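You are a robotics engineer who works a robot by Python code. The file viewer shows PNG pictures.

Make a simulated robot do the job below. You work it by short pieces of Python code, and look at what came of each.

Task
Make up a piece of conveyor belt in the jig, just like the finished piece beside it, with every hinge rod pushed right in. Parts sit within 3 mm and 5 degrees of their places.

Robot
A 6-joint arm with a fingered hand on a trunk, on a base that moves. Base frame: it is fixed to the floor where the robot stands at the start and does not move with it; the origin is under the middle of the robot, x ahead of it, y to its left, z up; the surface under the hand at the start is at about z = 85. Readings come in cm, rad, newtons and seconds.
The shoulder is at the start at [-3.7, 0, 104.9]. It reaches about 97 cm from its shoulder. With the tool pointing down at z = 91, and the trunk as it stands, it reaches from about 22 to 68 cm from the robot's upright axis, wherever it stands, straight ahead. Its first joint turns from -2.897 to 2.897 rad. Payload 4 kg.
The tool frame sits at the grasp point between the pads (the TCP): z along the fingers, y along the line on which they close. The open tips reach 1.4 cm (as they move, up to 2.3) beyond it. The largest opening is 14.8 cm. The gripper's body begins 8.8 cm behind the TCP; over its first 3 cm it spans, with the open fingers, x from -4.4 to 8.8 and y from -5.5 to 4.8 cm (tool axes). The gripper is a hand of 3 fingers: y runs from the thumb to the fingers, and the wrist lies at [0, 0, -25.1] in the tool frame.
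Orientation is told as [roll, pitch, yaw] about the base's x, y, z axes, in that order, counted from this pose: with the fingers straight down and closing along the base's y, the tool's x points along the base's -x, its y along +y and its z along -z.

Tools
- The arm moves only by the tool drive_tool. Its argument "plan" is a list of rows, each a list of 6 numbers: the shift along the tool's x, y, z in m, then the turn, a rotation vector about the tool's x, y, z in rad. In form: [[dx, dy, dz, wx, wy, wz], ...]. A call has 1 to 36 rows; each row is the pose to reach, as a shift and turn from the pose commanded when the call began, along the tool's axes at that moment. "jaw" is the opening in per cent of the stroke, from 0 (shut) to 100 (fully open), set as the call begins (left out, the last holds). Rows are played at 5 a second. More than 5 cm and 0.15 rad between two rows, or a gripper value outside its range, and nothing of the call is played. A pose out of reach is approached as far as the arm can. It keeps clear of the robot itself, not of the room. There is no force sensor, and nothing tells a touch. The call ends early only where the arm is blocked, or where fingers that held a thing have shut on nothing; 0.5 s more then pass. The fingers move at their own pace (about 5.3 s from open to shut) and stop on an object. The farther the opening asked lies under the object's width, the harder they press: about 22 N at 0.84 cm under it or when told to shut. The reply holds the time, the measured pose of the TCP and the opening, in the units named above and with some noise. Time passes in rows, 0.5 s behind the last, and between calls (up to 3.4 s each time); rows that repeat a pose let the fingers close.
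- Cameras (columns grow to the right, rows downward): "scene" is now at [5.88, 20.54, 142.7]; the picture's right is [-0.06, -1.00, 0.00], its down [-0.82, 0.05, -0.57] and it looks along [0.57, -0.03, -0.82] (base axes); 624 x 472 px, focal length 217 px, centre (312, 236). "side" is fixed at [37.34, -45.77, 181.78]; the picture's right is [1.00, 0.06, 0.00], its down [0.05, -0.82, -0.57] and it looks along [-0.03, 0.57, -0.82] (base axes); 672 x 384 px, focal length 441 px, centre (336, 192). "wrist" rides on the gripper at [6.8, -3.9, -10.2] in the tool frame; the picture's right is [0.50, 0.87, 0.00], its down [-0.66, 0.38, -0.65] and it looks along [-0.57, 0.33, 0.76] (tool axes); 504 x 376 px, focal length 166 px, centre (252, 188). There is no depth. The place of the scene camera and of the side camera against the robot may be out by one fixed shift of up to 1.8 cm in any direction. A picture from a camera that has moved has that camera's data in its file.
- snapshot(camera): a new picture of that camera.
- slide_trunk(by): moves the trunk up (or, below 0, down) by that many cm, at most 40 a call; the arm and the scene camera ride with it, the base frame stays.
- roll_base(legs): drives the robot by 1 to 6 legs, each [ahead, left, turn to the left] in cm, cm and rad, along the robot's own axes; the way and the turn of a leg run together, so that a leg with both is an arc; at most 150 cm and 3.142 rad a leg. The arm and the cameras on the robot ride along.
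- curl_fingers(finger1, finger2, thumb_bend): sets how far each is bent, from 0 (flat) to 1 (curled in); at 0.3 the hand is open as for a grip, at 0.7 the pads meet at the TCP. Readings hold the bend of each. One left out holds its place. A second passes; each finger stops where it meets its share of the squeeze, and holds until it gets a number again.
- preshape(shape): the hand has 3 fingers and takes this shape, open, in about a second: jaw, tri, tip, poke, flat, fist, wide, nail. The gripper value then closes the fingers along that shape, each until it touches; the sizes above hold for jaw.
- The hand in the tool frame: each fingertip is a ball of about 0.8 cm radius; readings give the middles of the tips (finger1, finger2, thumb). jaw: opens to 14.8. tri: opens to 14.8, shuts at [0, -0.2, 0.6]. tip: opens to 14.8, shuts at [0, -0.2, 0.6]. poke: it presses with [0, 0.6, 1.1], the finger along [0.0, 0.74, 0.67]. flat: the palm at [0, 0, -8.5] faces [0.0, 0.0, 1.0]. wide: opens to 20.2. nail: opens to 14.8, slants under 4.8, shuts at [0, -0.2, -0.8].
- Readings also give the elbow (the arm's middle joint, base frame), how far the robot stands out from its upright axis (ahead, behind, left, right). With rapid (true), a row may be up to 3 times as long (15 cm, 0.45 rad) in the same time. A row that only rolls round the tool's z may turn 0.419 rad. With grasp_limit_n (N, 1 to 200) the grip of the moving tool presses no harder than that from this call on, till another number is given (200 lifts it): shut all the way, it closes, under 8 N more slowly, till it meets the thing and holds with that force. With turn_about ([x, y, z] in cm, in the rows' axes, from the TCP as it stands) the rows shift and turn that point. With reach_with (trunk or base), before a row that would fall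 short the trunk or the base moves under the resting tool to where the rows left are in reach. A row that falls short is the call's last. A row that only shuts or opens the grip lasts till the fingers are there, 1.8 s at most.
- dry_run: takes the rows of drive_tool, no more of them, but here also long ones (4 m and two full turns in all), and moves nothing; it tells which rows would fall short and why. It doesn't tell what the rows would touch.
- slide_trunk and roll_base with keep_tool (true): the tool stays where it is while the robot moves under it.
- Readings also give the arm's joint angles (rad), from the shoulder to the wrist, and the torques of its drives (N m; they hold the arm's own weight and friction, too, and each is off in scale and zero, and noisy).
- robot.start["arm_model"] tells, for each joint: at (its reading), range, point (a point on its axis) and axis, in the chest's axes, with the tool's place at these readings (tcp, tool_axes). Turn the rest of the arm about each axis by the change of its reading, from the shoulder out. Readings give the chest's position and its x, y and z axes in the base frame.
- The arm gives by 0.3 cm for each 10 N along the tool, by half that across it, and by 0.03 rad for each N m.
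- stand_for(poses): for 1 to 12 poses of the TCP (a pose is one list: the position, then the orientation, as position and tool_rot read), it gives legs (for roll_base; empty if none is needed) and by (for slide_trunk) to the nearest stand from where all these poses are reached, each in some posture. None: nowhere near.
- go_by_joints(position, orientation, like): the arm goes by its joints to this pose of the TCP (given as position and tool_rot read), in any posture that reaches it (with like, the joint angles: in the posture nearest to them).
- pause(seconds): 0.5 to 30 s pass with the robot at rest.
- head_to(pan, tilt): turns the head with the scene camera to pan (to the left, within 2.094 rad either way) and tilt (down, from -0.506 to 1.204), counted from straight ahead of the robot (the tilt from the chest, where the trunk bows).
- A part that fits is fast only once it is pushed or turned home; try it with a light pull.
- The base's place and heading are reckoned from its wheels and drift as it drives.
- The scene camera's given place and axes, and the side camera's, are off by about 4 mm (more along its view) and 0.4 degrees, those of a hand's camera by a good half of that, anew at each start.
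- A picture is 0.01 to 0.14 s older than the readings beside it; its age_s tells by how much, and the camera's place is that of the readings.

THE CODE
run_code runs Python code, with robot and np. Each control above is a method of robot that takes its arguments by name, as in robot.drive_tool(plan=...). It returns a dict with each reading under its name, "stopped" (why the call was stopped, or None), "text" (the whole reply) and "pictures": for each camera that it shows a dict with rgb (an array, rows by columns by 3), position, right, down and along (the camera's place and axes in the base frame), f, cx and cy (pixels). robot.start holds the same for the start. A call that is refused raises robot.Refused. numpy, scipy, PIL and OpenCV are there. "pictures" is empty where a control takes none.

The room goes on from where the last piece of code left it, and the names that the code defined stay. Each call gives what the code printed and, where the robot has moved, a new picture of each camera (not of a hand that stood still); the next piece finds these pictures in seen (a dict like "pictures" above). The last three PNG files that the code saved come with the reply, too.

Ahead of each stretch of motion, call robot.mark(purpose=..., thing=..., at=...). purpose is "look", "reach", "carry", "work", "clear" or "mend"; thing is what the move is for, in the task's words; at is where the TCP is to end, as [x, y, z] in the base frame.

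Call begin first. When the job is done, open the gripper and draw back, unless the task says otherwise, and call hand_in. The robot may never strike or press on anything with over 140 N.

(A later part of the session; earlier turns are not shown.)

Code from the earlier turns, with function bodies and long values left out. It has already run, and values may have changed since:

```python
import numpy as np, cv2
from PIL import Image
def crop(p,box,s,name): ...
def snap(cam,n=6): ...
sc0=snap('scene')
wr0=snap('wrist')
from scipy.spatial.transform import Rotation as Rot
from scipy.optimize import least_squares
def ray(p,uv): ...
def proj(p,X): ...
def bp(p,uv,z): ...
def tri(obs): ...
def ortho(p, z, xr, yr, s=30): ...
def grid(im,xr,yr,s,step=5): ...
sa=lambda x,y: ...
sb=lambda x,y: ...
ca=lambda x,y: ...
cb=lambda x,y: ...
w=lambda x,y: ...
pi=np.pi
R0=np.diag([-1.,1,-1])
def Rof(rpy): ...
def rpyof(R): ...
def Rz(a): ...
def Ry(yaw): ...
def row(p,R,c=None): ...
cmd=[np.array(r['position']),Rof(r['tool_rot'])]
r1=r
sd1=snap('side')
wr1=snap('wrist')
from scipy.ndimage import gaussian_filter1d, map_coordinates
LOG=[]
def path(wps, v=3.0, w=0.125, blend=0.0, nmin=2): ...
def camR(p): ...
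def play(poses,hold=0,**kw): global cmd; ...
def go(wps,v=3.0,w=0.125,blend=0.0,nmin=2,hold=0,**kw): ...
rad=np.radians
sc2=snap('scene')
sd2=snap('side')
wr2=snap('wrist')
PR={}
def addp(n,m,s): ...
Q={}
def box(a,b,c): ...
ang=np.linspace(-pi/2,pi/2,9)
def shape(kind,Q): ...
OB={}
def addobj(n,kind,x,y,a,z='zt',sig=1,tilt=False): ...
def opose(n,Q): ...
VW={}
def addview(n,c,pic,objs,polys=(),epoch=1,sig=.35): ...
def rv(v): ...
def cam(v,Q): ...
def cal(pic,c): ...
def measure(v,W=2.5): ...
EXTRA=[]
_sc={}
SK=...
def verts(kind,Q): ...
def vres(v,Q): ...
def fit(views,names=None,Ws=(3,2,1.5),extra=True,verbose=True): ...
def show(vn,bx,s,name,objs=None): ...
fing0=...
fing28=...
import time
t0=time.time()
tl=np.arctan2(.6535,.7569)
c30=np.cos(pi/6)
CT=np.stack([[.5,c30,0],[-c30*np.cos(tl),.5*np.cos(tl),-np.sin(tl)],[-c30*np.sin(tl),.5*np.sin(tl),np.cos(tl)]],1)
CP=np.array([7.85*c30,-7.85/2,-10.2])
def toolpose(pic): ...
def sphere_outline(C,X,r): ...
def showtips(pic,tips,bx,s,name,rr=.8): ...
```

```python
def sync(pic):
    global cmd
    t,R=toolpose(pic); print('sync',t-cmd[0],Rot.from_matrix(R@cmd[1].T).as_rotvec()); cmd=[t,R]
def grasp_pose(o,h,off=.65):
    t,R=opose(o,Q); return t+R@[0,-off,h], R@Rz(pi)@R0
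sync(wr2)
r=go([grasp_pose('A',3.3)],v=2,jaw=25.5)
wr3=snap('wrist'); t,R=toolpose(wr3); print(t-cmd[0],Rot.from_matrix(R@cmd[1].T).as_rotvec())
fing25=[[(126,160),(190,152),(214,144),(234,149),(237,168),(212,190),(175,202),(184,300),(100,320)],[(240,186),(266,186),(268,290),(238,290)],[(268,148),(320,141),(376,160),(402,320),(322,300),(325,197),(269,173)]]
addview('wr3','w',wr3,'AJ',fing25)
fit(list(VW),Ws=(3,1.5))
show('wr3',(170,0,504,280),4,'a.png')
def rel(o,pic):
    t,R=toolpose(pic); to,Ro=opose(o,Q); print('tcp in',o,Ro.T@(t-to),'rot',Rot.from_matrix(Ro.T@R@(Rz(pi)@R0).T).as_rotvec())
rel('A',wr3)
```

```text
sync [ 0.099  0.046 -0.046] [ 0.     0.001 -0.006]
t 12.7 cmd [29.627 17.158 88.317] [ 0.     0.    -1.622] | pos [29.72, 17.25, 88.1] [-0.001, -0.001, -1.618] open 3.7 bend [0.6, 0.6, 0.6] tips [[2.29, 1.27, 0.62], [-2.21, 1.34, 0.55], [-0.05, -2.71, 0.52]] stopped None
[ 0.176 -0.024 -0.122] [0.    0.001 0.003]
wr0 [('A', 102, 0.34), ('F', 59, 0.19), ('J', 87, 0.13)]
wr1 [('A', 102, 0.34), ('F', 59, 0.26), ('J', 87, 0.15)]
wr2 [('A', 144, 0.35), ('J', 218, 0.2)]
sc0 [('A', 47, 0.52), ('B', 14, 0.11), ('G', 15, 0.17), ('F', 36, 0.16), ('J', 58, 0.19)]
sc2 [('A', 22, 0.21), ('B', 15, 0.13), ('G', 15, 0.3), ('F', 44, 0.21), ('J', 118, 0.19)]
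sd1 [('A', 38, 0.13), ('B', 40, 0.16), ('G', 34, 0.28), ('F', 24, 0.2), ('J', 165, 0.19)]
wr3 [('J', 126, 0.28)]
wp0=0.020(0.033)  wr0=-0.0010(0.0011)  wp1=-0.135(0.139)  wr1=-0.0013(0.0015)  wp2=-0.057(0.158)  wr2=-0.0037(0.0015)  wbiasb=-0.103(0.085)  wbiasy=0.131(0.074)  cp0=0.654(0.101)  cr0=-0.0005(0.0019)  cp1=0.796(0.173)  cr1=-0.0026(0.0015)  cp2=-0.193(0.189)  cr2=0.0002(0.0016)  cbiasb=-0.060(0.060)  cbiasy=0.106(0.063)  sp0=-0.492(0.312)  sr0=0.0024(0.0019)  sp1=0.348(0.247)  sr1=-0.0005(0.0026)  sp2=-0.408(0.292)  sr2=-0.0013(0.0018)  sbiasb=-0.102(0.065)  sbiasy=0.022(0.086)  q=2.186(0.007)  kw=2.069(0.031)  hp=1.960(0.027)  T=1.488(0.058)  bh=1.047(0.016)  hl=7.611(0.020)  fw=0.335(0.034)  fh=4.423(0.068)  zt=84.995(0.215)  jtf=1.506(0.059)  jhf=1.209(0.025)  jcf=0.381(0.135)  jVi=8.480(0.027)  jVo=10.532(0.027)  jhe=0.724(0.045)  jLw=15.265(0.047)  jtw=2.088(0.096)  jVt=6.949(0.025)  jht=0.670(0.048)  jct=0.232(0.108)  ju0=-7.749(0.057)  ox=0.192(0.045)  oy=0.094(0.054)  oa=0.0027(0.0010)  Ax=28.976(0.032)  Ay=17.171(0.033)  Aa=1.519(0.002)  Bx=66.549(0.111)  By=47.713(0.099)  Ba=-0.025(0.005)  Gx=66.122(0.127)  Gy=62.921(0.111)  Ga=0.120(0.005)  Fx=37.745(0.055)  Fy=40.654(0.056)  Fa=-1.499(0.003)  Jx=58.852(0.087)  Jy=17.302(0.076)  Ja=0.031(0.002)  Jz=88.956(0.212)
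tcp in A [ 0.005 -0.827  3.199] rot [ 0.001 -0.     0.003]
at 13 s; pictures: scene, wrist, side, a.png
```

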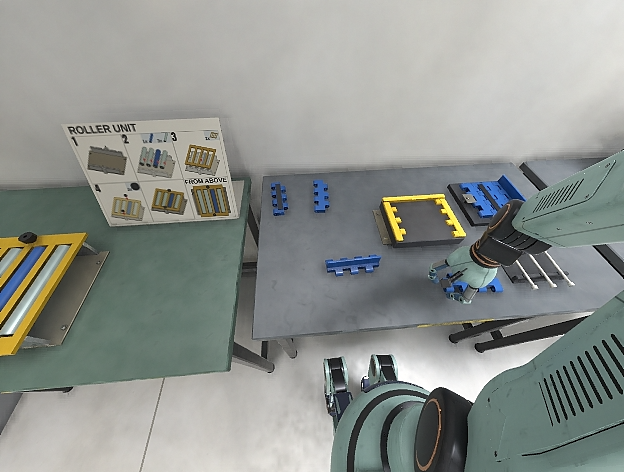

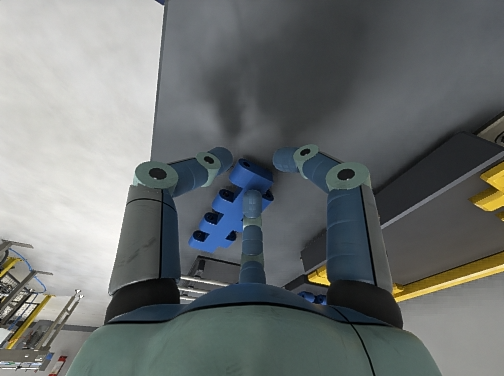

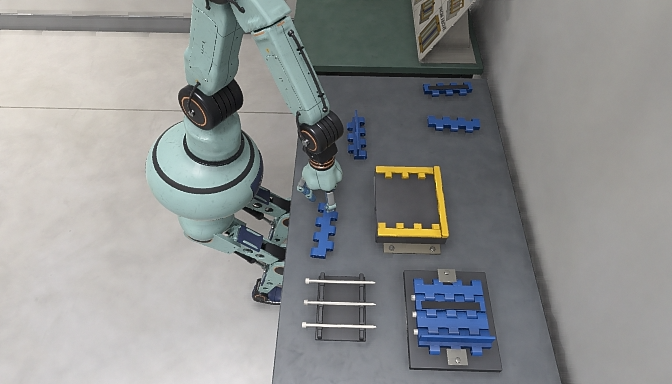

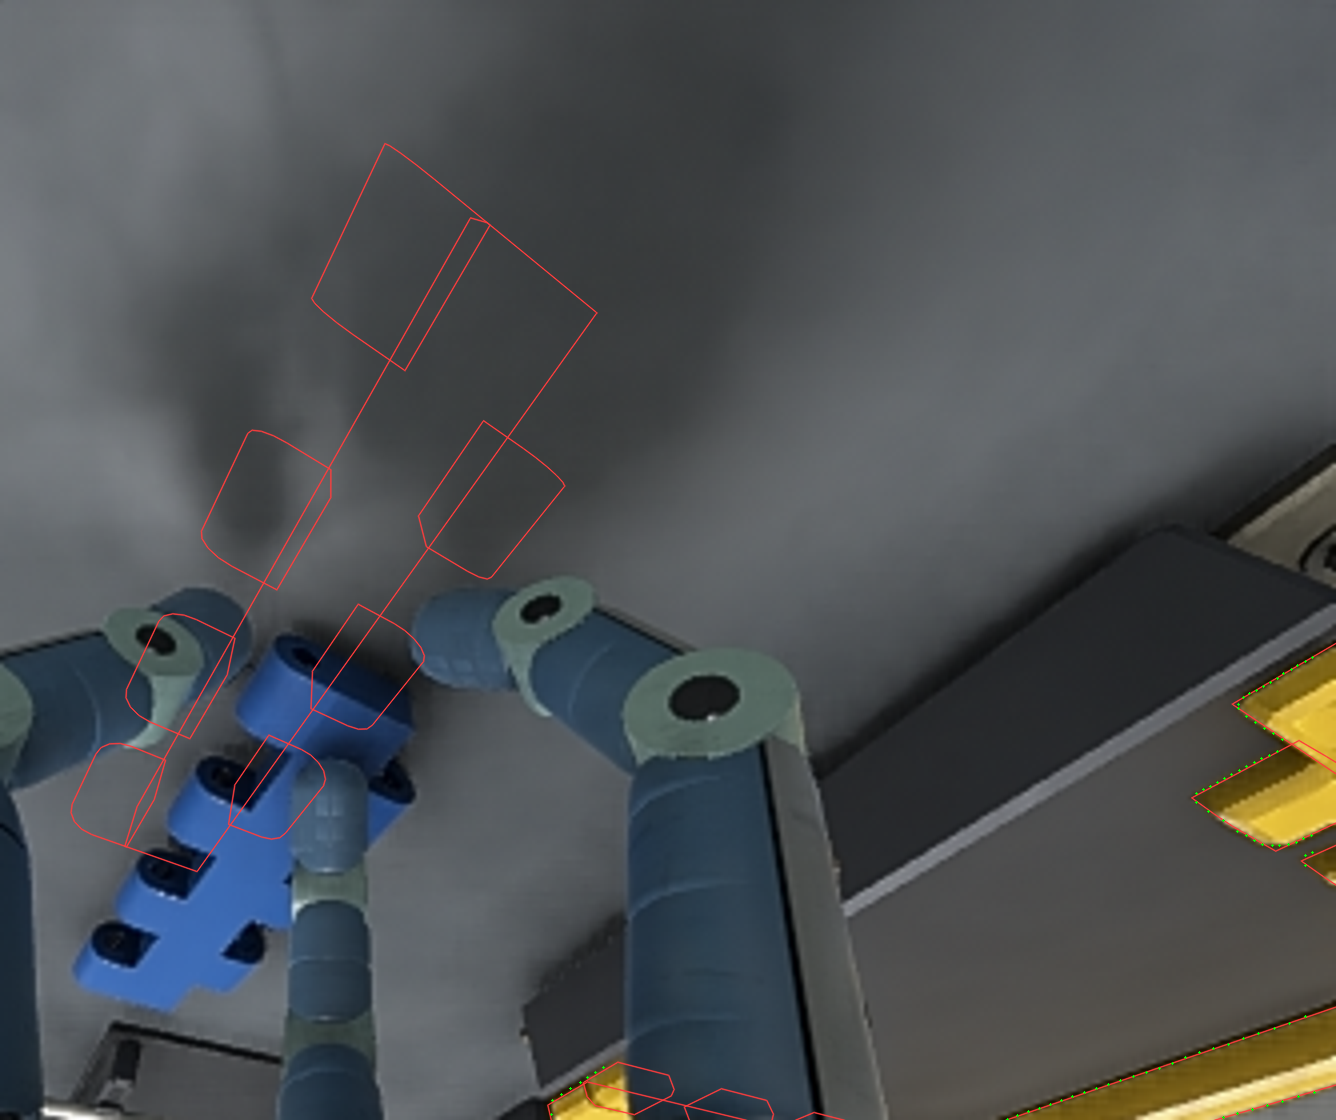

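```python
sd3=snap('side');sc3=snap('scene');wr3b=snap('wrist')
print(np.abs(wr3b['rgb']-wr3['rgb']).mean(),toolpose(wr3b)[0],toolpose(wr3)[0])
C=cal(wr3,'w'); a=bp(C,(170+411/4,728/4),86.5); b=bp(C,(170+170/4,1010/4),86.5); print(a,b,np.linalg.norm(a-b))
u=(a-b)/np.linalg.norm(a-b); c=(a+b)/2+1.05*np.array([-u[1],u[0],0])
addobj('A2','p',c[0],c[1],np.arctan2(u[1],u[0]))
addview('wr3','w',wr3b,['A2','J'],fing25)
addview('sd3','s',sd3,['A2','F','B','G'],[[(295,160),(345,160),(340,213),(322,213),(300,200)]])
fit(list(VW),Ws=(3,2,1.5))
show('wr3',(170,130,330,280),8,'a.png')
Image.fromarray(np.uint8(np.clip(np.abs(sd3['rgb']-sd2['rgb'])*4,0,255))).resize((1344,768)).save('b.png')
rel('A2',wr3b)
```

```text
2.041634711902886 [29.803 17.134 88.194] [29.803 17.134 88.194]
[32.182 16.642 86.5  ] [31.427  1.792 86.5  ] 14.869268445782556
wr0 [('A', 101, 0.35), ('F', 59, 0.18), ('J', 87, 0.13)]
wr1 [('A', 101, 0.33), ('F', 59, 0.27), ('J', 87, 0.15)]
wr2 [('A', 145, 0.36), ('J', 218, 0.19)]
sc0 [('A', 48, 0.55), ('B', 14, 0.1), ('G', 15, 0.2), ('F', 36, 0.15), ('J', 58, 0.22)]
sc2 [('A', 22, 0.2), ('B', 14, 0.13), ('G', 15, 0.18), ('F', 42, 0.21), ('J', 119, 0.19)]
sd1 [('A', 38, 0.15), ('B', 40, 0.14), ('G', 34, 0.28), ('F', 24, 0.2), ('J', 168, 0.2)]
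wr3 [('A2', 74, 0.24), ('J', 126, 0.29)]
sd3 [('A2', 32, 0.15), ('F', 24, 0.22), ('B', 40, 0.15), ('G', 34, 0.26)]
wp0=0.033(0.031)  wr0=-0.0019(0.0011)  wp1=-0.150(0.139)  wr1=-0.0019(0.0015)  wp2=-0.060(0.158)  wr2=-0.0036(0.0015)  wbiasb=-0.068(0.079)  wbiasy=0.131(0.074)  cp0=0.645(0.097)  cr0=0.0001(0.0018)  cp1=0.811(0.170)  cr1=-0.0026(0.0014)  cp2=-0.229(0.188)  cr2=0.0003(0.0016)  cbiasb=-0.030(0.053)  cbiasy=0.102(0.062)  sp0=-0.303(0.271)  sr0=0.0026(0.0017)  sp1=0.402(0.230)  sr1=-0.0018(0.0023)  sp2=-0.584(0.277)  sr2=-0.0013(0.0017)  sbiasb=-0.076(0.051)  sbiasy=0.026(0.084)  q=2.187(0.006)  kw=2.049(0.028)  hp=1.957(0.019)  T=1.481(0.040)  bh=1.039(0.014)  hl=7.600(0.018)  fw=0.343(0.029)  fh=4.399(0.056)  zt=84.992(0.212)  jtf=1.509(0.059)  jhf=1.212(0.025)  jcf=0.378(0.135)  jVi=8.495(0.025)  jVo=10.544(0.026)  jhe=0.741(0.043)  jLw=15.301(0.045)  jtw=2.108(0.095)  jVt=6.962(0.024)  jht=0.659(0.048)  jct=0.233(0.108)  ju0=-7.764(0.056)  ox=0.197(0.045)  oy=0.080(0.054)  oa=0.0029(0.0010)  Ax=28.995(0.029)  Ay=17.163(0.033)  Aa=1.519(0.002)  Bx=66.617(0.101)  By=47.715(0.096)  Ba=-0.025(0.004)  Gx=66.175(0.118)  Gy=62.954(0.108)  Ga=0.120(0.005)  Fx=37.769(0.051)  Fy=40.659(0.053)  Fa=-1.499(0.003)  Jx=58.927(0.080)  Jy=17.285(0.075)  Ja=0.031(0.002)  Jz=88.932(0.211)  A2x=30.883(0.040)  A2y=9.115(0.049)  A2a=1.517(0.003)
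tcp in A2 [7.949 1.509 3.202] rot [ 0.001 -0.     0.006]
at 13 s; pictures: a.png, b.png
```

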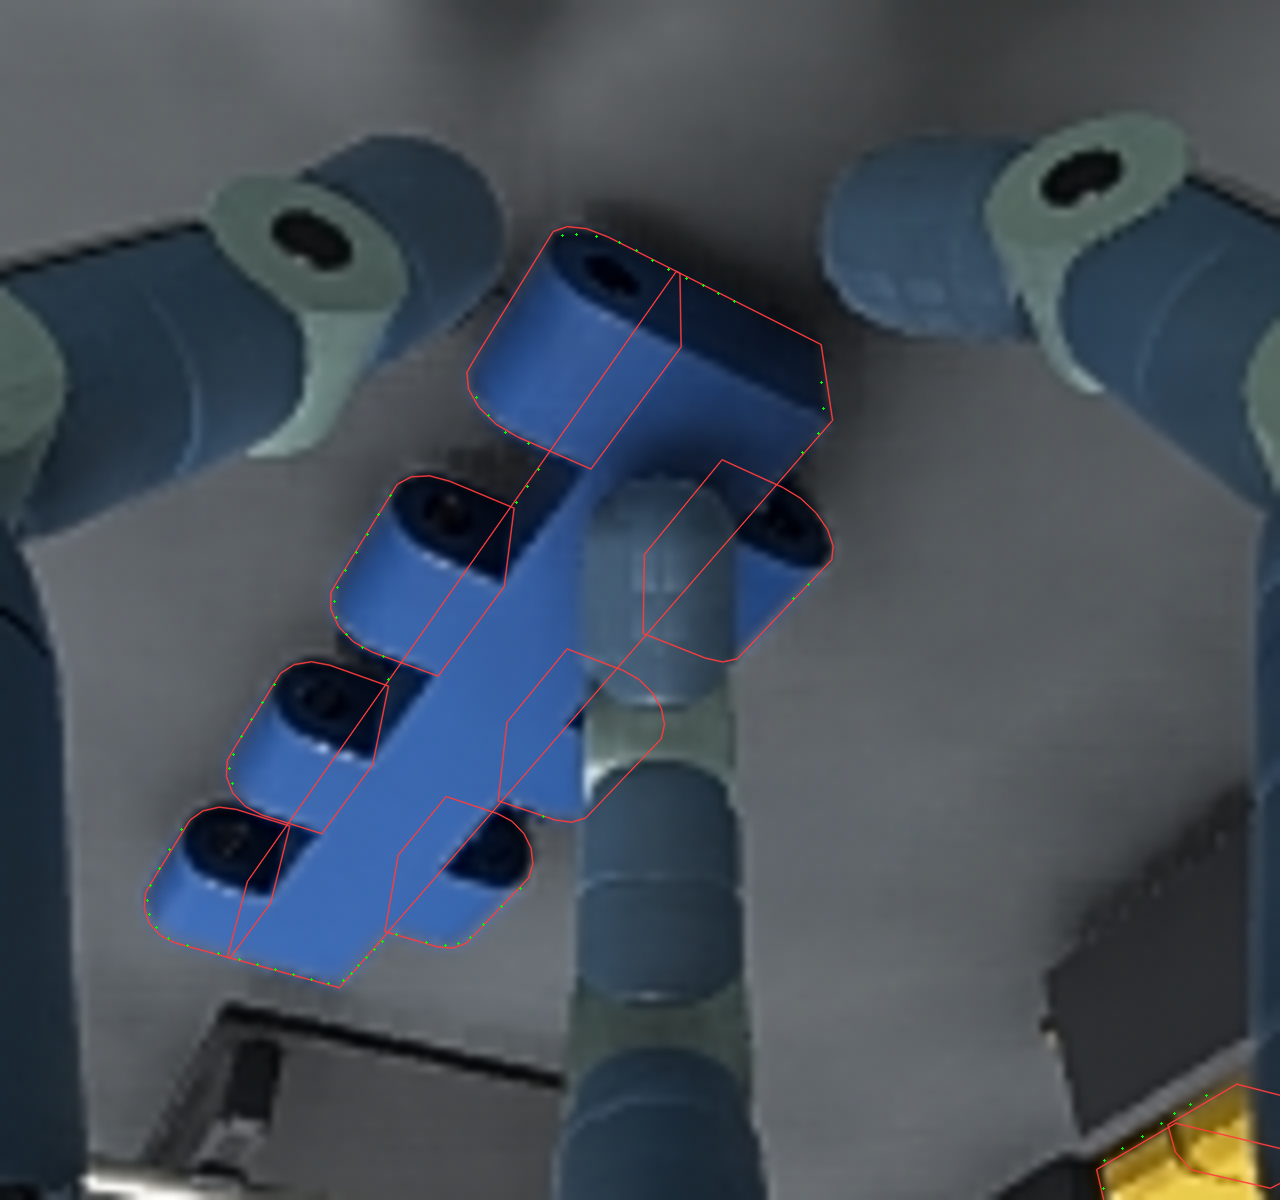

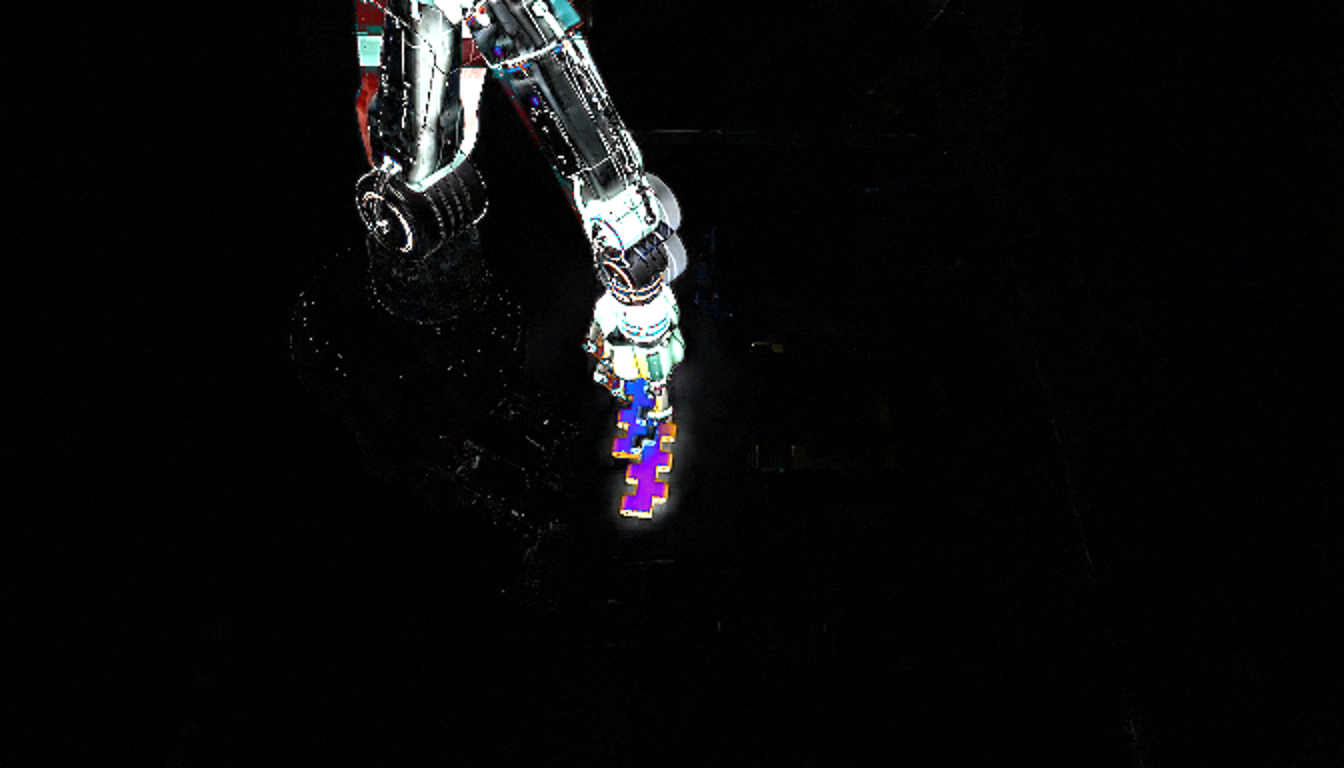

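```python
def err(pic):
    t,R=toolpose(pic); print('err',t-cmd[0],Rot.from_matrix(R@cmd[1].T).as_rotvec())
g=grasp_pose('A2',3.4)
robot.mark(purpose='reach',thing='plain belt module',at=[float(a) for a in grasp_pose('A2',1.65)[0]])
r=go([(cmd[0]+[0.1,-0.5,1.2],g[1]),(g[0]+[0,0.5,1.0],g[1]),g],v=2,blend=.5)
wr4=snap('wrist'); err(wr4)
addview('wr4','w',wr4,['A2','J'],fing25)
fit(list(VW),Ws=(3,1.5))
show('wr4',(170,0,504,280),4,'a.png')
rel('A2',wr4)
```

```text
t 14.6 cmd [31.532  9.08  88.392] [ 0.     0.    -1.625] | pos [31.53, 9.03, 88.3] [-0.001, -0.001, -1.618] open 3.7 bend [0.6, 0.6, 0.6] tips [[2.29, 1.27, 0.62], [-2.21, 1.34, 0.55], [-0.05, -2.71, 0.52]] stopped None
err [ 0.128 -0.29  -0.089] [0.001 0.    0.006]
wr0 [('A', 103, 0.38), ('F', 59, 0.2), ('J', 86, 0.13)]
wr1 [('A', 103, 0.36), ('F', 58, 0.21), ('J', 86, 0.16)]
wr2 [('A', 146, 0.47), ('J', 217, 0.19)]
sc0 [('A', 49, 0.58), ('B', 14, 0.11), ('G', 15, 0.2), ('F', 36, 0.15), ('J', 58, 0.2)]
sc2 [('A', 22, 0.22), ('B', 14, 0.13), ('G', 15, 0.18), ('F', 41, 0.22), ('J', 116, 0.19)]
sd1 [('A', 38, 0.16), ('B', 41, 0.14), ('G', 34, 0.26), ('F', 23, 0.23), ('J', 168, 0.22)]
wr3 [('A2', 73, 0.2), ('J', 125, 0.27)]
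sd3 [('A2', 32, 0.19), ('F', 23, 0.23), ('B', 41, 0.14), ('G', 34, 0.26)]
wr4 [('A2', 152, 0.29), ('J', 87, 0.31)]
wp0=0.059(0.029)  wr0=-0.0015(0.0010)  wp1=-0.131(0.139)  wr1=-0.0035(0.0012)  wp2=-0.067(0.158)  wr2=-0.0030(0.0013)  wbiasb=-0.013(0.067)  wbiasy=0.155(0.072)  cp0=0.618(0.096)  cr0=0.0010(0.0018)  cp1=0.852(0.169)  cr1=-0.0021(0.0014)  cp2=-0.262(0.186)  cr2=0.0009(0.0014)  cbiasb=-0.017(0.046)  cbiasy=0.121(0.062)  sp0=-0.410(0.258)  sr0=0.0028(0.0017)  sp1=0.513(0.226)  sr1=-0.0007(0.0022)  sp2=-0.822(0.256)  sr2=-0.0005(0.0015)  sbiasb=-0.066(0.043)  sbiasy=0.073(0.083)  q=2.188(0.005)  kw=2.026(0.021)  hp=1.934(0.017)  T=1.522(0.037)  bh=1.037(0.011)  hl=7.605(0.016)  fw=0.333(0.028)  fh=4.429(0.055)  zt=84.880(0.210)  jtf=1.496(0.057)  jhf=1.210(0.021)  jcf=0.383(0.125)  jVi=8.525(0.022)  jVo=10.584(0.022)  jhe=0.661(0.030)  jLw=15.326(0.042)  jtw=2.085(0.089)  jVt=6.994(0.018)  jht=0.671(0.045)  jct=0.212(0.105)  ju0=-7.818(0.052)  ox=0.181(0.044)  oy=0.059(0.054)  oa=0.0029(0.0010)  Ax=29.011(0.027)  Ay=17.119(0.030)  Aa=1.518(0.002)  Bx=66.765(0.087)  By=47.710(0.087)  Ba=-0.027(0.004)  Gx=66.339(0.103)  Gy=62.989(0.099)  Ga=0.119(0.005)  Fx=37.837(0.046)  Fy=40.665(0.050)  Fa=-1.500(0.003)  Jx=59.005(0.070)  Jy=17.204(0.065)  Ja=0.029(0.002)  Jz=88.892(0.210)  A2x=30.889(0.032)  A2y=9.007(0.036)  A2a=1.515(0.002)
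tcp in A2 [-0.173 -0.782  3.422] rot [ 0.    -0.001  0.008]
at 15 s; pictures: scene, wrist, side, a.png
```

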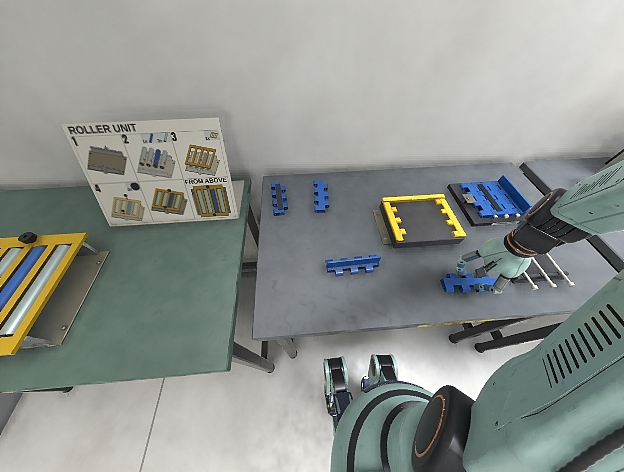

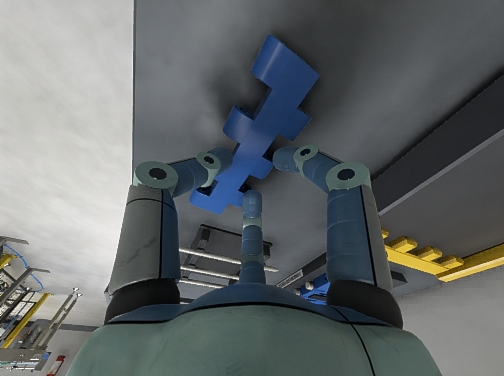

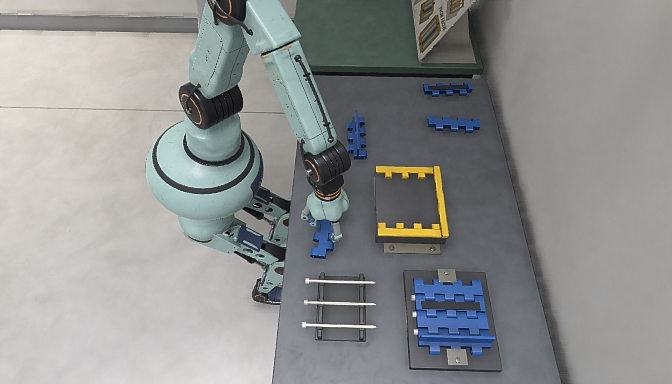

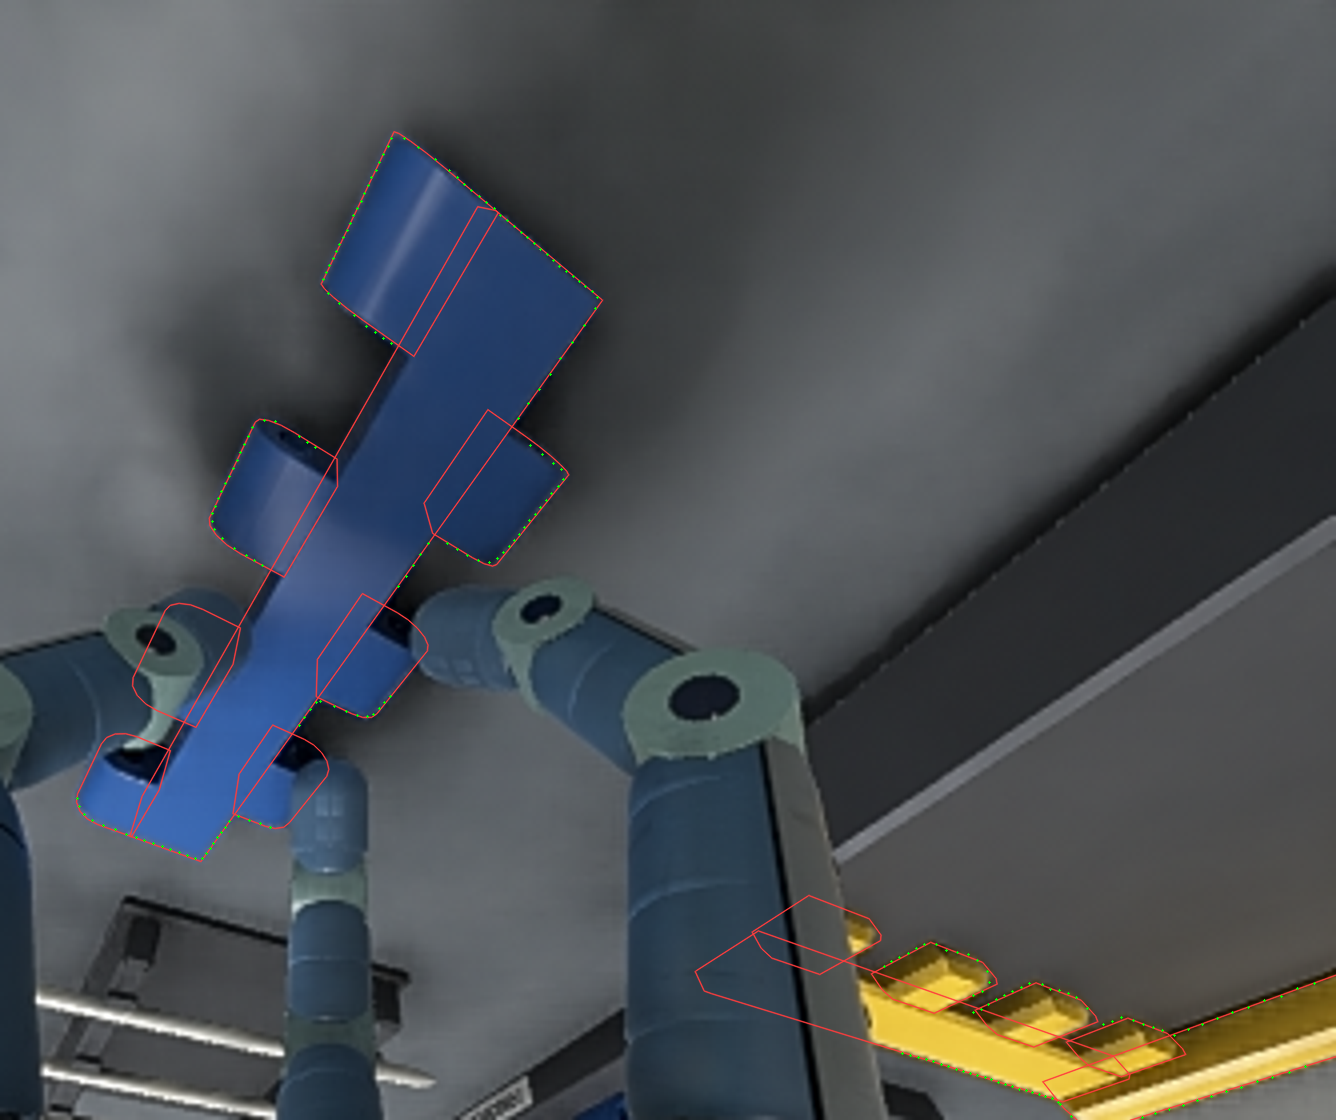

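```python
_addview=addview
def addview(n,c,pic,objs,polys=(),epoch=1,sig=.35):
    _addview(n,c,pic,objs,polys,epoch,sig)
    if c!='s':
        for k in range(3): PR[f'{n}_p{k}']=(0,.07); PR[f'{n}_r{k}']=(0,.0012)
for n in PR:
    if '_p' in n: PR[n]=(0,.07)
    if '_r' in n: PR[n]=(0,.0012)
def camtool(Q):
    R=CT@rv([Q[f'wr{k}'] for k in range(3)])
    return dict(position=CP+CT@[Q[f'wp{k}'] for k in range(3)],right=R[:,0],down=R[:,1],along=R[:,2],f=166.4,cx=252.,cy=188.)
def tip_edges(pic,tip,angs):
    C=camtool(Q); o=sphere_outline(C,np.array(tip),.87); c=o[:-1].mean(0); out=[]
    g=np.stack([cv2.GaussianBlur(pic['rgb'][...,k],(0,0),.5) for k in range(3)],-1)
    for p in o[:-1]:
        n=(p-c)/np.linalg.norm(p-c); a=np.degrees(np.arctan2(-n[1],n[0]))
        if (a-angs[0])%360>angs[1]-angs[0]: continue
        ss=np.arange(-2.5,2.51,.1); G=p+ss[:,None]*n-.5
        f=np.stack([map_coordinates(g[...,k],[G[:,1],G[:,0]],order=3) for k in range(3)],-1); d=np.linalg.norm(np.gradient(f,axis=0),axis=1)
        out.append(p+ss[d.argmax()]*n)
    return np.array(out)
TE=[]
for nm,pic,tips,angs in (('t1',wr1,r1['fingertips'],((80,190),(0,180),(-10,100))),('t2',wr2,LOG[0][1]['fingertips'],((100,250),(0,180),(-30,100))),('t3',wr3,LOG[1][1]['fingertips'],((100,250),(0,180),(-30,100)))):
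    for i in range(3):
        TE.append((f'{nm}{i}',np.array(tips[i]),tip_edges(pic,tips[i],angs[i])))
        addp(f'{nm}{i}_a',0,.05); addp(f'{nm}{i}_z',0,.05)
addp('rt',.85,.1)
DIR=np.array([[c30,.5,0],[-c30,.5,0],[0,-1,0]])
def tipres(Q,raw=False):
    C=camtool(Q); out=[]
    for nm,t,E in TE:
        d=DIR[int(nm[-1])]; X=d*(t@d+Q[nm+'_a'])+[0,0,t[2]+Q[nm+'_z']]-C['position']
        D=C['along']+np.outer((E[:,0]-252)/166.4,C['right'])+np.outer((E[:,1]-188)/166.4,C['down']); D/=np.linalg.norm(D,axis=1)[:,None]
        out.append(np.sqrt(X@X-(D@X)**2)-Q['rt'])
    if raw: return out
    e=np.concatenate(out)/.05; return np.sign(e)*np.sqrt(np.log1p(e*e))
EXTRA[:]=[tipres]
fit(list(VW),Ws=(2,1.5))
for (nm,_,_),e in zip(TE,tipres(Q,True)): print(nm,round(Q[nm+'_a'],2),round(Q[nm+'_z'],2),np.round(e,2))
def vtool(vn):
    C=cam(VW[vn],Q); Ct=camtool(Q); R=camR(C)@camR(Ct).T; return C['position']-R@Ct['position'],R
def rel(o,vn):
    t,R=vtool(vn); to,Ro=opose(o,Q); print('tcp in',o,Ro.T@(t-to),'rot',Rot.from_matrix(Ro.T@R@(Rz(pi)@R0).T).as_rotvec())
for n in ('wr0','wr1','wr2','wr3','wr4'): t,R=vtool(n); print(n,t,rpyof(R),t-toolpose(VW[n]['pic'])[0])
rel('A2','wr4')
```

```text
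wr0 [('A', 103, 0.39), ('F', 59, 0.2), ('J', 86, 0.13)]
wr1 [('A', 102, 0.37), ('F', 59, 0.28), ('J', 86, 0.16)]
wr2 [('A', 145, 0.37), ('J', 218, 0.17)]
sc0 [('A', 48, 0.53), ('B', 14, 0.11), ('G', 15, 0.19), ('F', 36, 0.15), ('J', 58, 0.19)]
sc2 [('A', 22, 0.21), ('B', 14, 0.13), ('G', 15, 0.17), ('F', 42, 0.21), ('J', 116, 0.19)]
sd1 [('A', 38, 0.15), ('B', 40, 0.14), ('G', 34, 0.26), ('F', 23, 0.22), ('J', 168, 0.21)]
wr3 [('A2', 72, 0.2), ('J', 125, 0.28)]
sd3 [('A2', 32, 0.17), ('F', 23, 0.22), ('B', 40, 0.13), ('G', 34, 0.25)]
wr4 [('A2', 153, 0.26), ('J', 86, 0.29)]
wp0=-0.020(0.021)  wr0=-0.0002(0.0012)  wp1=-0.053(0.024)  wr1=-0.0029(0.0012)  wp2=0.009(0.052)  wr2=-0.0036(0.0012)  wbiasb=-0.041(0.068)  wbiasy=0.177(0.073)  cp0=0.736(0.138)  cr0=-0.0001(0.0020)  cp1=0.764(0.140)  cr1=-0.0026(0.0019)  cp2=-0.150(0.137)  cr2=0.0009(0.0016)  cbiasb=-0.030(0.047)  cbiasy=0.156(0.062)  sp0=-0.556(0.263)  sr0=0.0029(0.0017)  sp1=0.590(0.203)  sr1=0.0004(0.0022)  sp2=-0.583(0.297)  sr2=-0.0010(0.0016)  sbiasb=-0.088(0.044)  sbiasy=0.110(0.084)  q=2.182(0.007)  kw=2.039(0.022)  hp=1.940(0.018)  T=1.511(0.038)  bh=1.044(0.011)  hl=7.600(0.023)  fw=0.342(0.028)  fh=4.400(0.056)  zt=84.910(0.088)  jtf=1.465(0.058)  jhf=1.210(0.022)  jcf=0.380(0.126)  jVi=8.516(0.029)  jVo=10.549(0.033)  jhe=0.663(0.030)  jLw=15.291(0.054)  jtw=2.049(0.086)  jVt=6.985(0.025)  jht=0.679(0.045)  jct=0.209(0.105)  ju0=-7.809(0.054)  ox=0.142(0.080)  oy=0.003(0.097)  oa=0.0029(0.0013)  Ax=29.027(0.044)  Ay=17.031(0.045)  Aa=1.519(0.002)  Bx=66.693(0.136)  By=47.584(0.096)  Ba=-0.025(0.004)  Gx=66.273(0.149)  Gy=62.836(0.126)  Ga=0.120(0.005)  Fx=37.827(0.068)  Fy=40.533(0.066)  Fa=-1.500(0.003)  Jx=58.950(0.106)  Jy=17.136(0.063)  Ja=0.029(0.002)  Jz=88.902(0.081)  A2x=30.870(0.046)  A2y=8.950(0.057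)  A2a=1.515(0.002)  rt=0.878(0.011)
t10 -0.04 0.02 [ 0.03  0.13  0.01 -0.    0.01 -0.    0.01 -0.   -0.   -0.01 -0.01  0.    0.01]
t11 -0.01 0.01 [-0.    0.03  0.02  0.02  0.05  0.05  0.04  0.01  0.01 -0.01  0.01  0.   -0.01 -0.02 -0.01 -0.03 -0.03 -0.01  0.02  0.05  0.11  0.   -0.02 -0.04]
t12 -0.0 -0.04 [-0.03 -0.01 -0.02 -0.01  0.   -0.02 -0.    0.   -0.01 -0.   -0.02  0.01  0.01]
t20 0.07 -0.0 [-0.05 -0.02 -0.    0.    0.01  0.01  0.01 -0.01 -0.02 -0.03 -0.03 -0.02 -0.    0.02  0.01  0.   -0.01  0.01 -0.02 -0.02]
t21 0.08 -0.08 [ 0.   -0.   -0.02  0.   -0.    0.01  0.   -0.01 -0.02 -0.03 -0.04 -0.04 -0.03 -0.04 -0.03  0.    0.    0.01  0.02  0.02  0.02  0.03  0.01  0.  ]
t22 0.01 0.05 [ 0.04  0.03  0.02  0.    0.02  0.01  0.01  0.01  0.01 -0.02  0.06 -0.01 -0.01  0.    0.01  0.   -0.  ]
t30 0.09 0.03 [-0.03 -0.02 -0.01 -0.    0.    0.    0.   -0.   -0.01 -0.02 -0.01 -0.02 -0.02  0.    0.    0.02  0.04 -0.03  0.04  0.01]
t31 0.05 -0.05 [-0.01  0.01  0.01  0.01  0.04  0.03  0.02  0.05 -0.01 -0.02 -0.05 -0.04 -0.03 -0.05 -0.02 -0.01 -0.01  0.01  0.01  0.   -0.   -0.   -0.01  0.14]
t32 0.01 0.05 [ 0.03  0.02  0.01  0.01  0.01  0.01  0.01  0.02  0.01  0.   -0.01 -0.02  0.08  0.03  0.01 -0.01 -0.04]
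wr0 [ 25.399  23.652 110.293] [0.001 0.    0.003] [ 0.075  0.078 -0.047]
wr1 [ 25.26   23.69  110.279] [ 0.001 -0.001  0.003] [-0.06  -0.068 -0.015]
wr2 [29.061 17.206 94.438] [-0.    -0.    -1.629] [ 0.063 -0.04  -0.016]
wr3 [29.776 17.175 88.208] [-0.001  0.    -1.619] [-0.026  0.042  0.013]
wr4 [31.674  8.852 88.364] [-0.001  0.001 -1.619] [0.014 0.062 0.062]
tcp in A2 [-0.053 -0.808  3.454] rot [ 0.001 -0.001  0.008]
at 15 s; pictures: none, as the robot has not moved
```

```python
_,Ro=opose('A2',Q); Rn=Rz(-.004)@cmd[1]
r=go([(cmd[0]+Ro@[-.03,.14,-.4],Rn),(cmd[0]+Ro@[-.03,.14,-1.78],Rn)],v=.6)
wr5=snap('wrist'); err(wr5)
def clone(n,o,**k): addobj(n,OB[o][0],Q[o+'x'],Q[o+'y'],Q[o+'a'],**k)
def vn(n): return [k for k in PR if k.startswith(n+'_')]
def on(o): return [o+k for k in ('x','y','a','z','rx','ry') if o+k in PR]
clone('A3','A2')
addview('wr5','w',wr5,['A3','J'],fing25)
fit(['wr5'],vn('wr5')+on('A3'),extra=False)
rel('A3','wr5'); print(vtool('wr5')[0]-cmd[0])
show('wr5',(170,0,350,280),4,'a.png')
```

```text
t 16.3 cmd [31.39   9.058 86.612] [ 0.     0.    -1.629] | pos [31.59, 8.97, 86.76] [0.001, 0.0, -1.62] open 3.64 bend [0.61, 0.61, 0.6] tips [[2.09, 1.3, 0.47], [-2.09, 1.39, 0.54], [-0.05, -2.71, 0.52]] stopped None
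err [0.289 0.021 0.216] [-0.002 -0.002  0.011]
wr5 [('A3', 137, 0.23), ('J', 90, 0.33)]
A3x=30.902(0.043)  A3y=8.919(0.029)  A3a=1.513(0.002)
tcp in A3 [ 0.094 -0.758  1.843] rot [-0.001  0.002  0.01 ]
[ 0.274 -0.088  0.141]
at 16 s; pictures: scene, wrist, side, a.png
```

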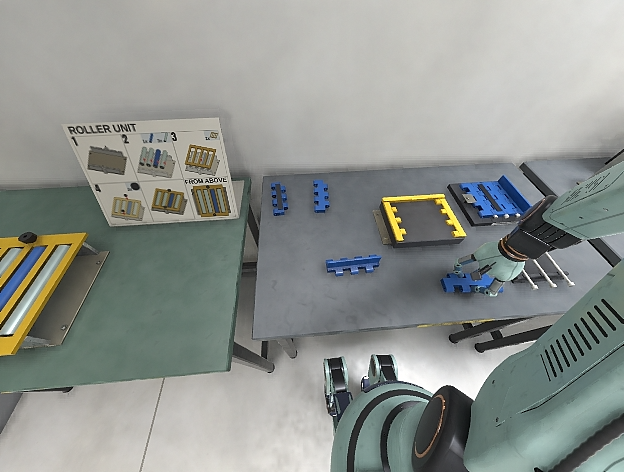

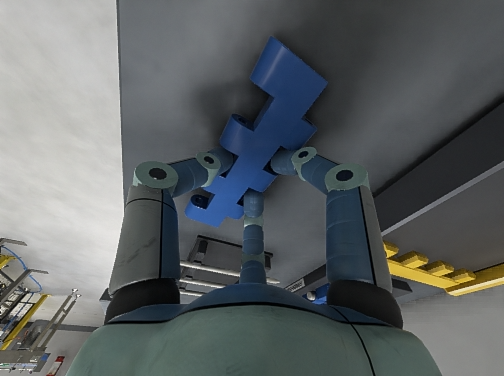

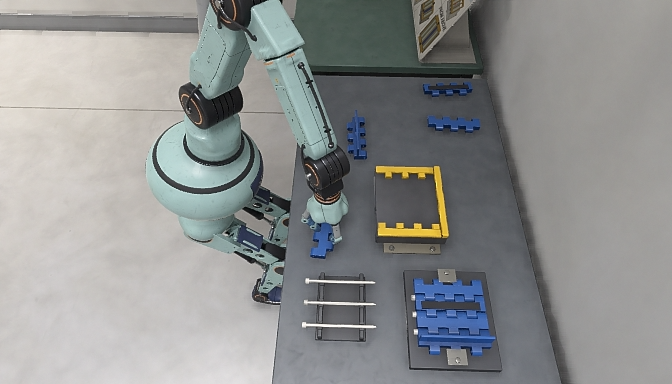

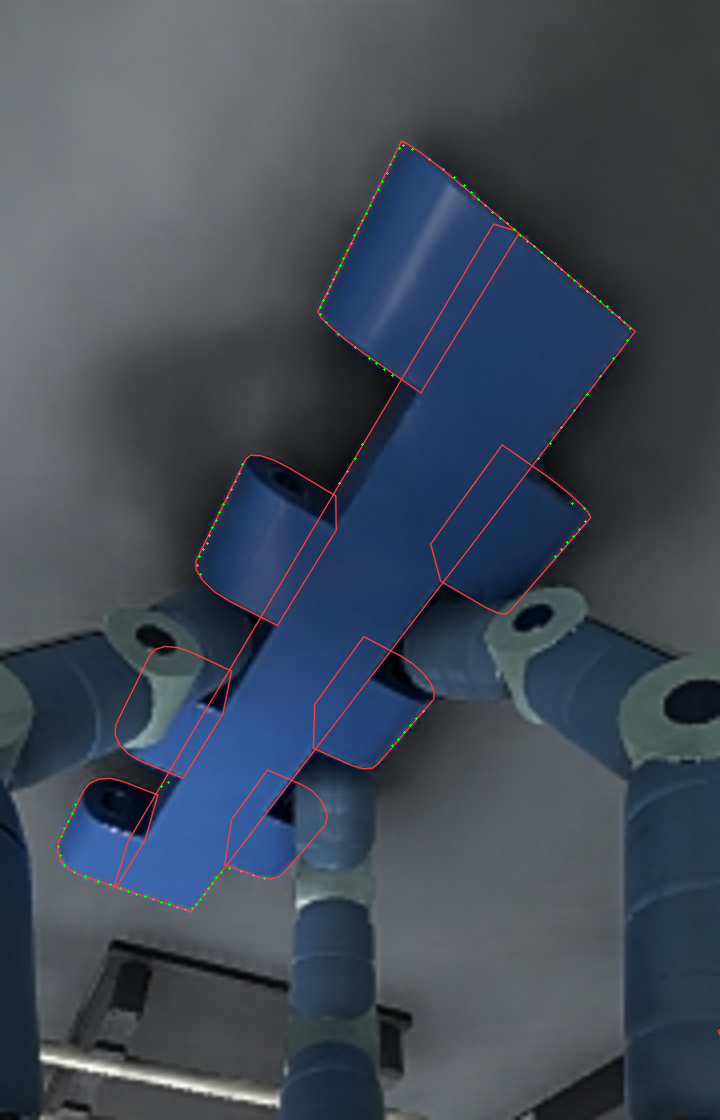

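```python
r=play([(cmd[0]+[0.05,0,0.05],cmd[1])],hold=2,jaw=12,grasp_limit_n=14)
print(r['joint torques'],LOG[-2][1]['joint torques'],LOG[-3][1]['joint torques'])
wr6=snap('wrist'); err(wr6); sd6=snap('side')
clone('A4','A3',z=Q['zt'],tilt=True)
addview('wr6','w',wr6,['A4','J'],fing25)
fit(['wr6'],vn('wr6')+on('A4'),extra=False)
rel('A4','wr6'); print(vtool('wr6')[0]-cmd[0])
showtips(wr6,r['fingertips'],(180,120,330,240),9,'a.png',.88)
crop(sd6,(290,190,360,270),12,'b.png')
```

```text
t 17.6 cmd [31.44   9.058 86.662] [ 0.     0.    -1.629] | pos [31.53, 9.08, 86.48] [-0.001, 0.0, -1.619] open 2.7 bend [0.64, 0.65, 0.62] tips [[1.61, 0.93, 0.46], [-1.5, 0.98, 0.43], [0.0, -2.23, 0.61]] stopped None
[1.79, -13.83, 0.28, -4.76, 0.07, -0.1, -0.03] [1.77, -12.04, 0.55, -3.04, -0.15, 0.04, 0.06] [2.09, -13.02, 0.1, -4.91, 0.1, -0.08, -0.06]
err [ 0.107 -0.126 -0.038] [-0.001  0.003  0.012]
wr6 [('A4', 138, 0.24), ('J', 92, 0.38)]
A4x=31.016(0.058)  A4y=8.844(0.032)  A4a=1.515(0.002)  A4z=85.004(0.036)  A4rx=-0.017(0.011)  A4ry=0.000(0.003)
tcp in A4 [ 0.105 -0.567  1.598] rot [0.02  0.    0.009]
[ 0.121 -0.138 -0.051]
at 18 s; pictures: scene, wrist, side, a.png, b.png
```

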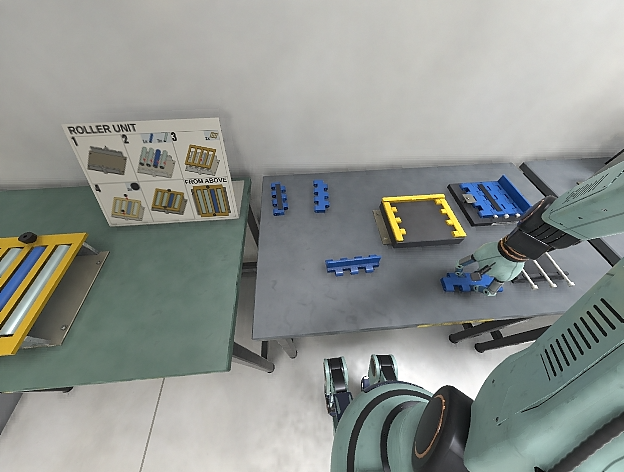

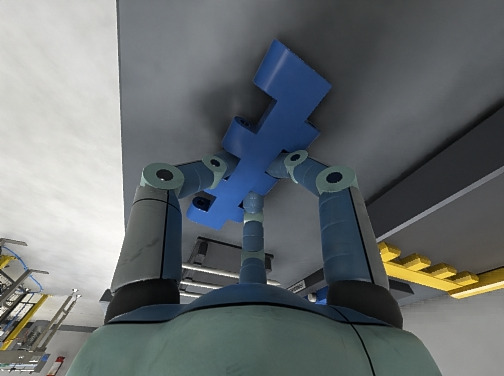

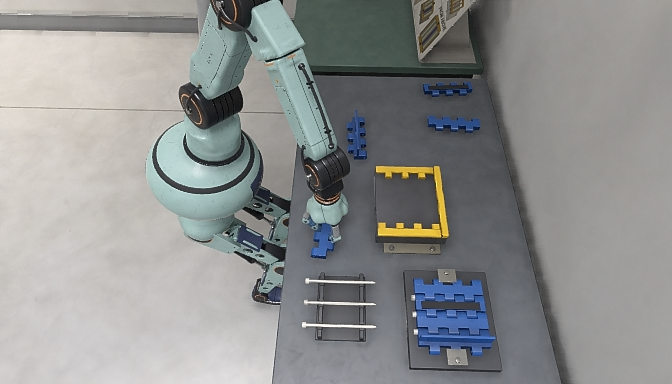

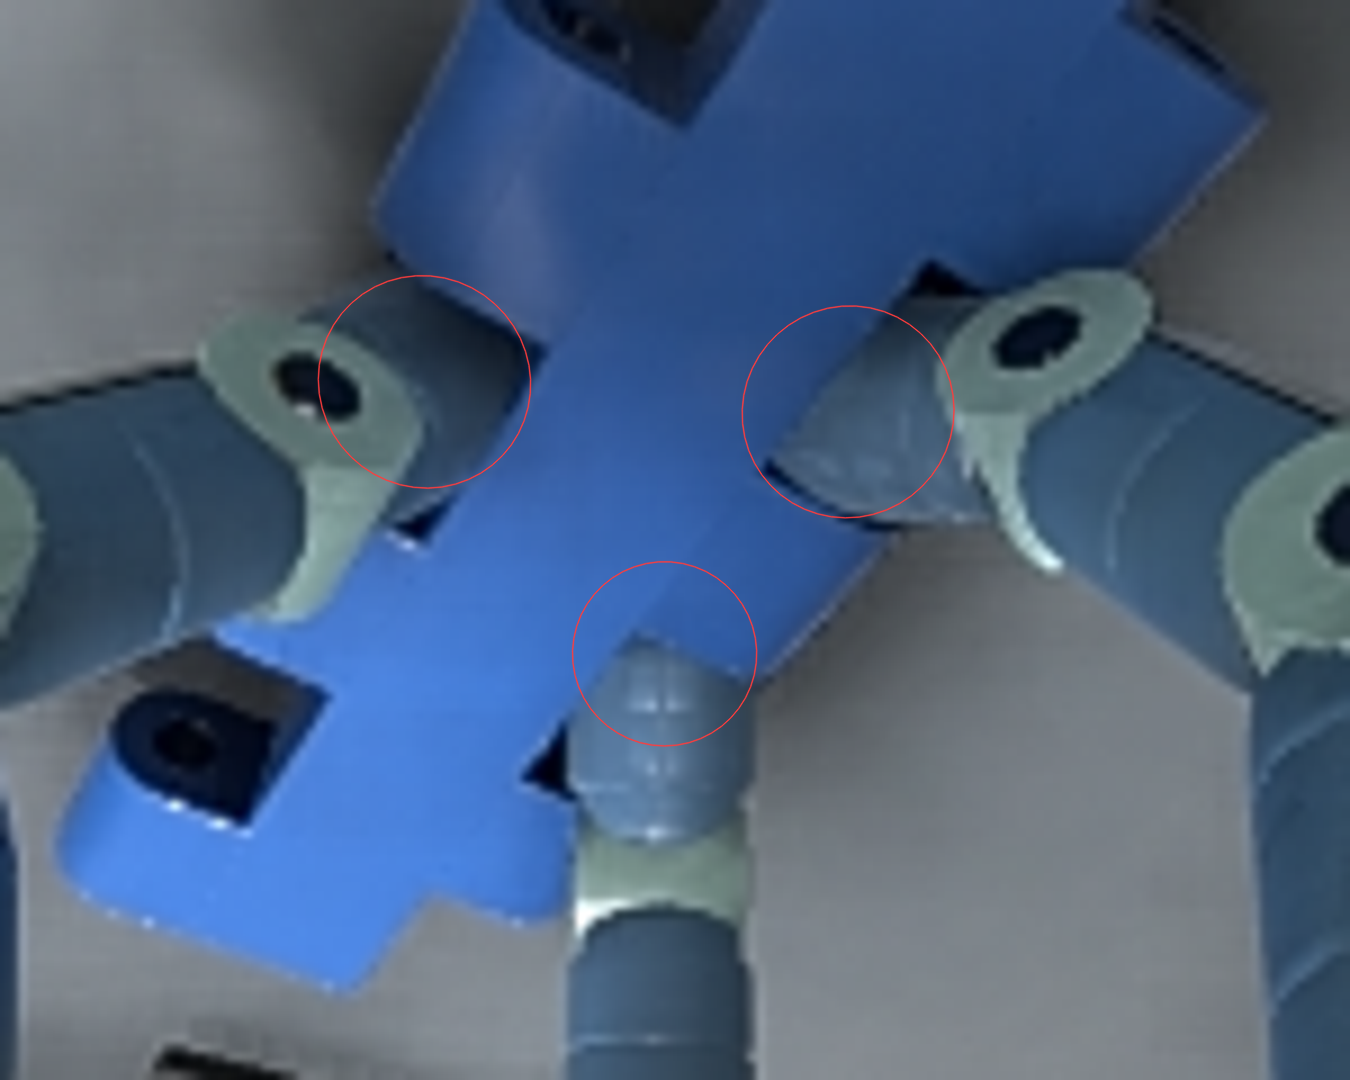

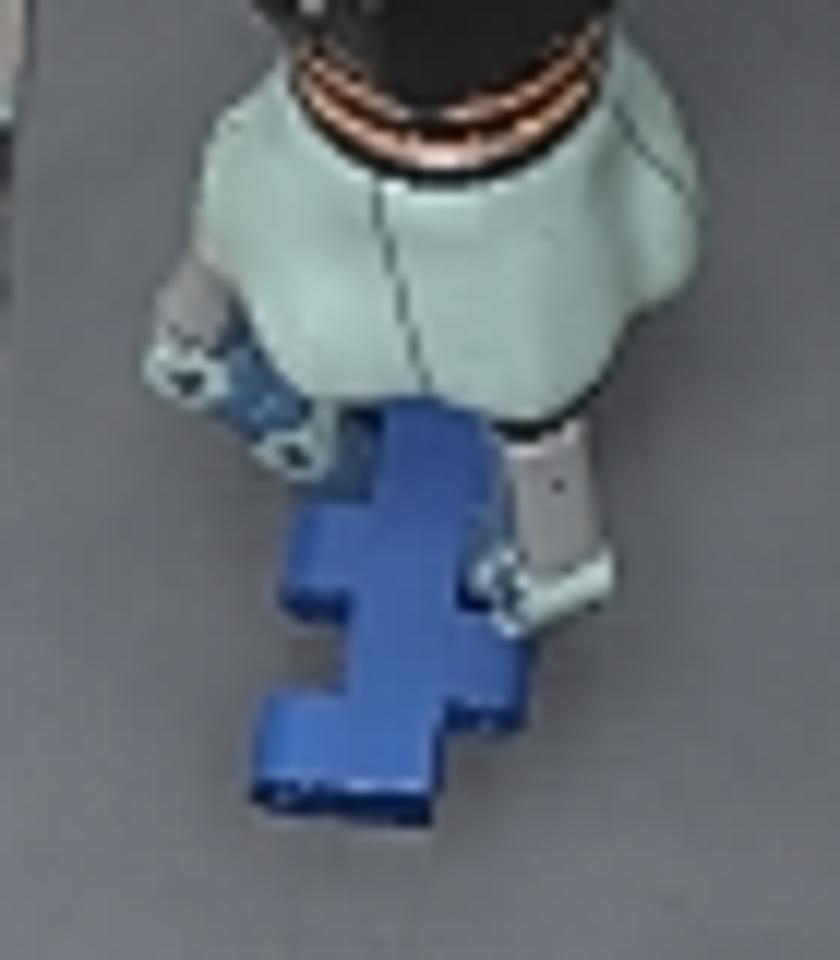

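```python
def jig_pose(v,h,u=None):
    t,R=opose('J',Q); return t+R@[Q['ju0'] if u is None else u,v,h],R
def tool_for(o,vname,target,flat=True):
    # commanded pose that takes the held object o (as seen in view vname) to target
    t,R=vtool(vname); to,Ro=opose(o,Q); D=target[1]@Ro.T
    if flat: D=Rz(Rot.from_matrix(D).as_rotvec()[2])
    return cmd[0]+(target[0]+D@(t-to))-t, D@cmd[1]
g=tool_for('A4','wr6',jig_pose(5.8-1.9,1.7))
print(g[0],rpyof(g[1]))
robot.mark(purpose='carry',thing='plain belt module',at=[float(a) for a in g[0]-[0,0,1.7]])
r=go([(cmd[0]+[0,0,1.5],cmd[1]),(cmd[0]+[2,0.5,7.5],Rz(-.25)@cmd[1]),(g[0]+[0,0,2.2],g[1]),g],v=2.5,blend=1.0)
wr7=snap('wrist'); err(wr7); sd7=snap('side'); sc7=snap('scene')
```

```text
[51.03  20.405 92.26 ] [ 0.     0.    -3.114]
t 21.2 cmd [51.03  20.405 92.26 ] [ 0.     0.    -3.114] | pos [50.99, 20.56, 92.35] [0.002, 0.0, -3.104] open 2.76 bend [0.64, 0.65, 0.62] tips [[1.6, 1.1, 0.48], [-1.59, 1.05, 0.51], [0.07, -2.05, 0.52]] stopped None
err [0.176 0.176 0.076] [-0.003  0.002  0.01 ]
at 21 s; pictures: scene, wrist, side
```

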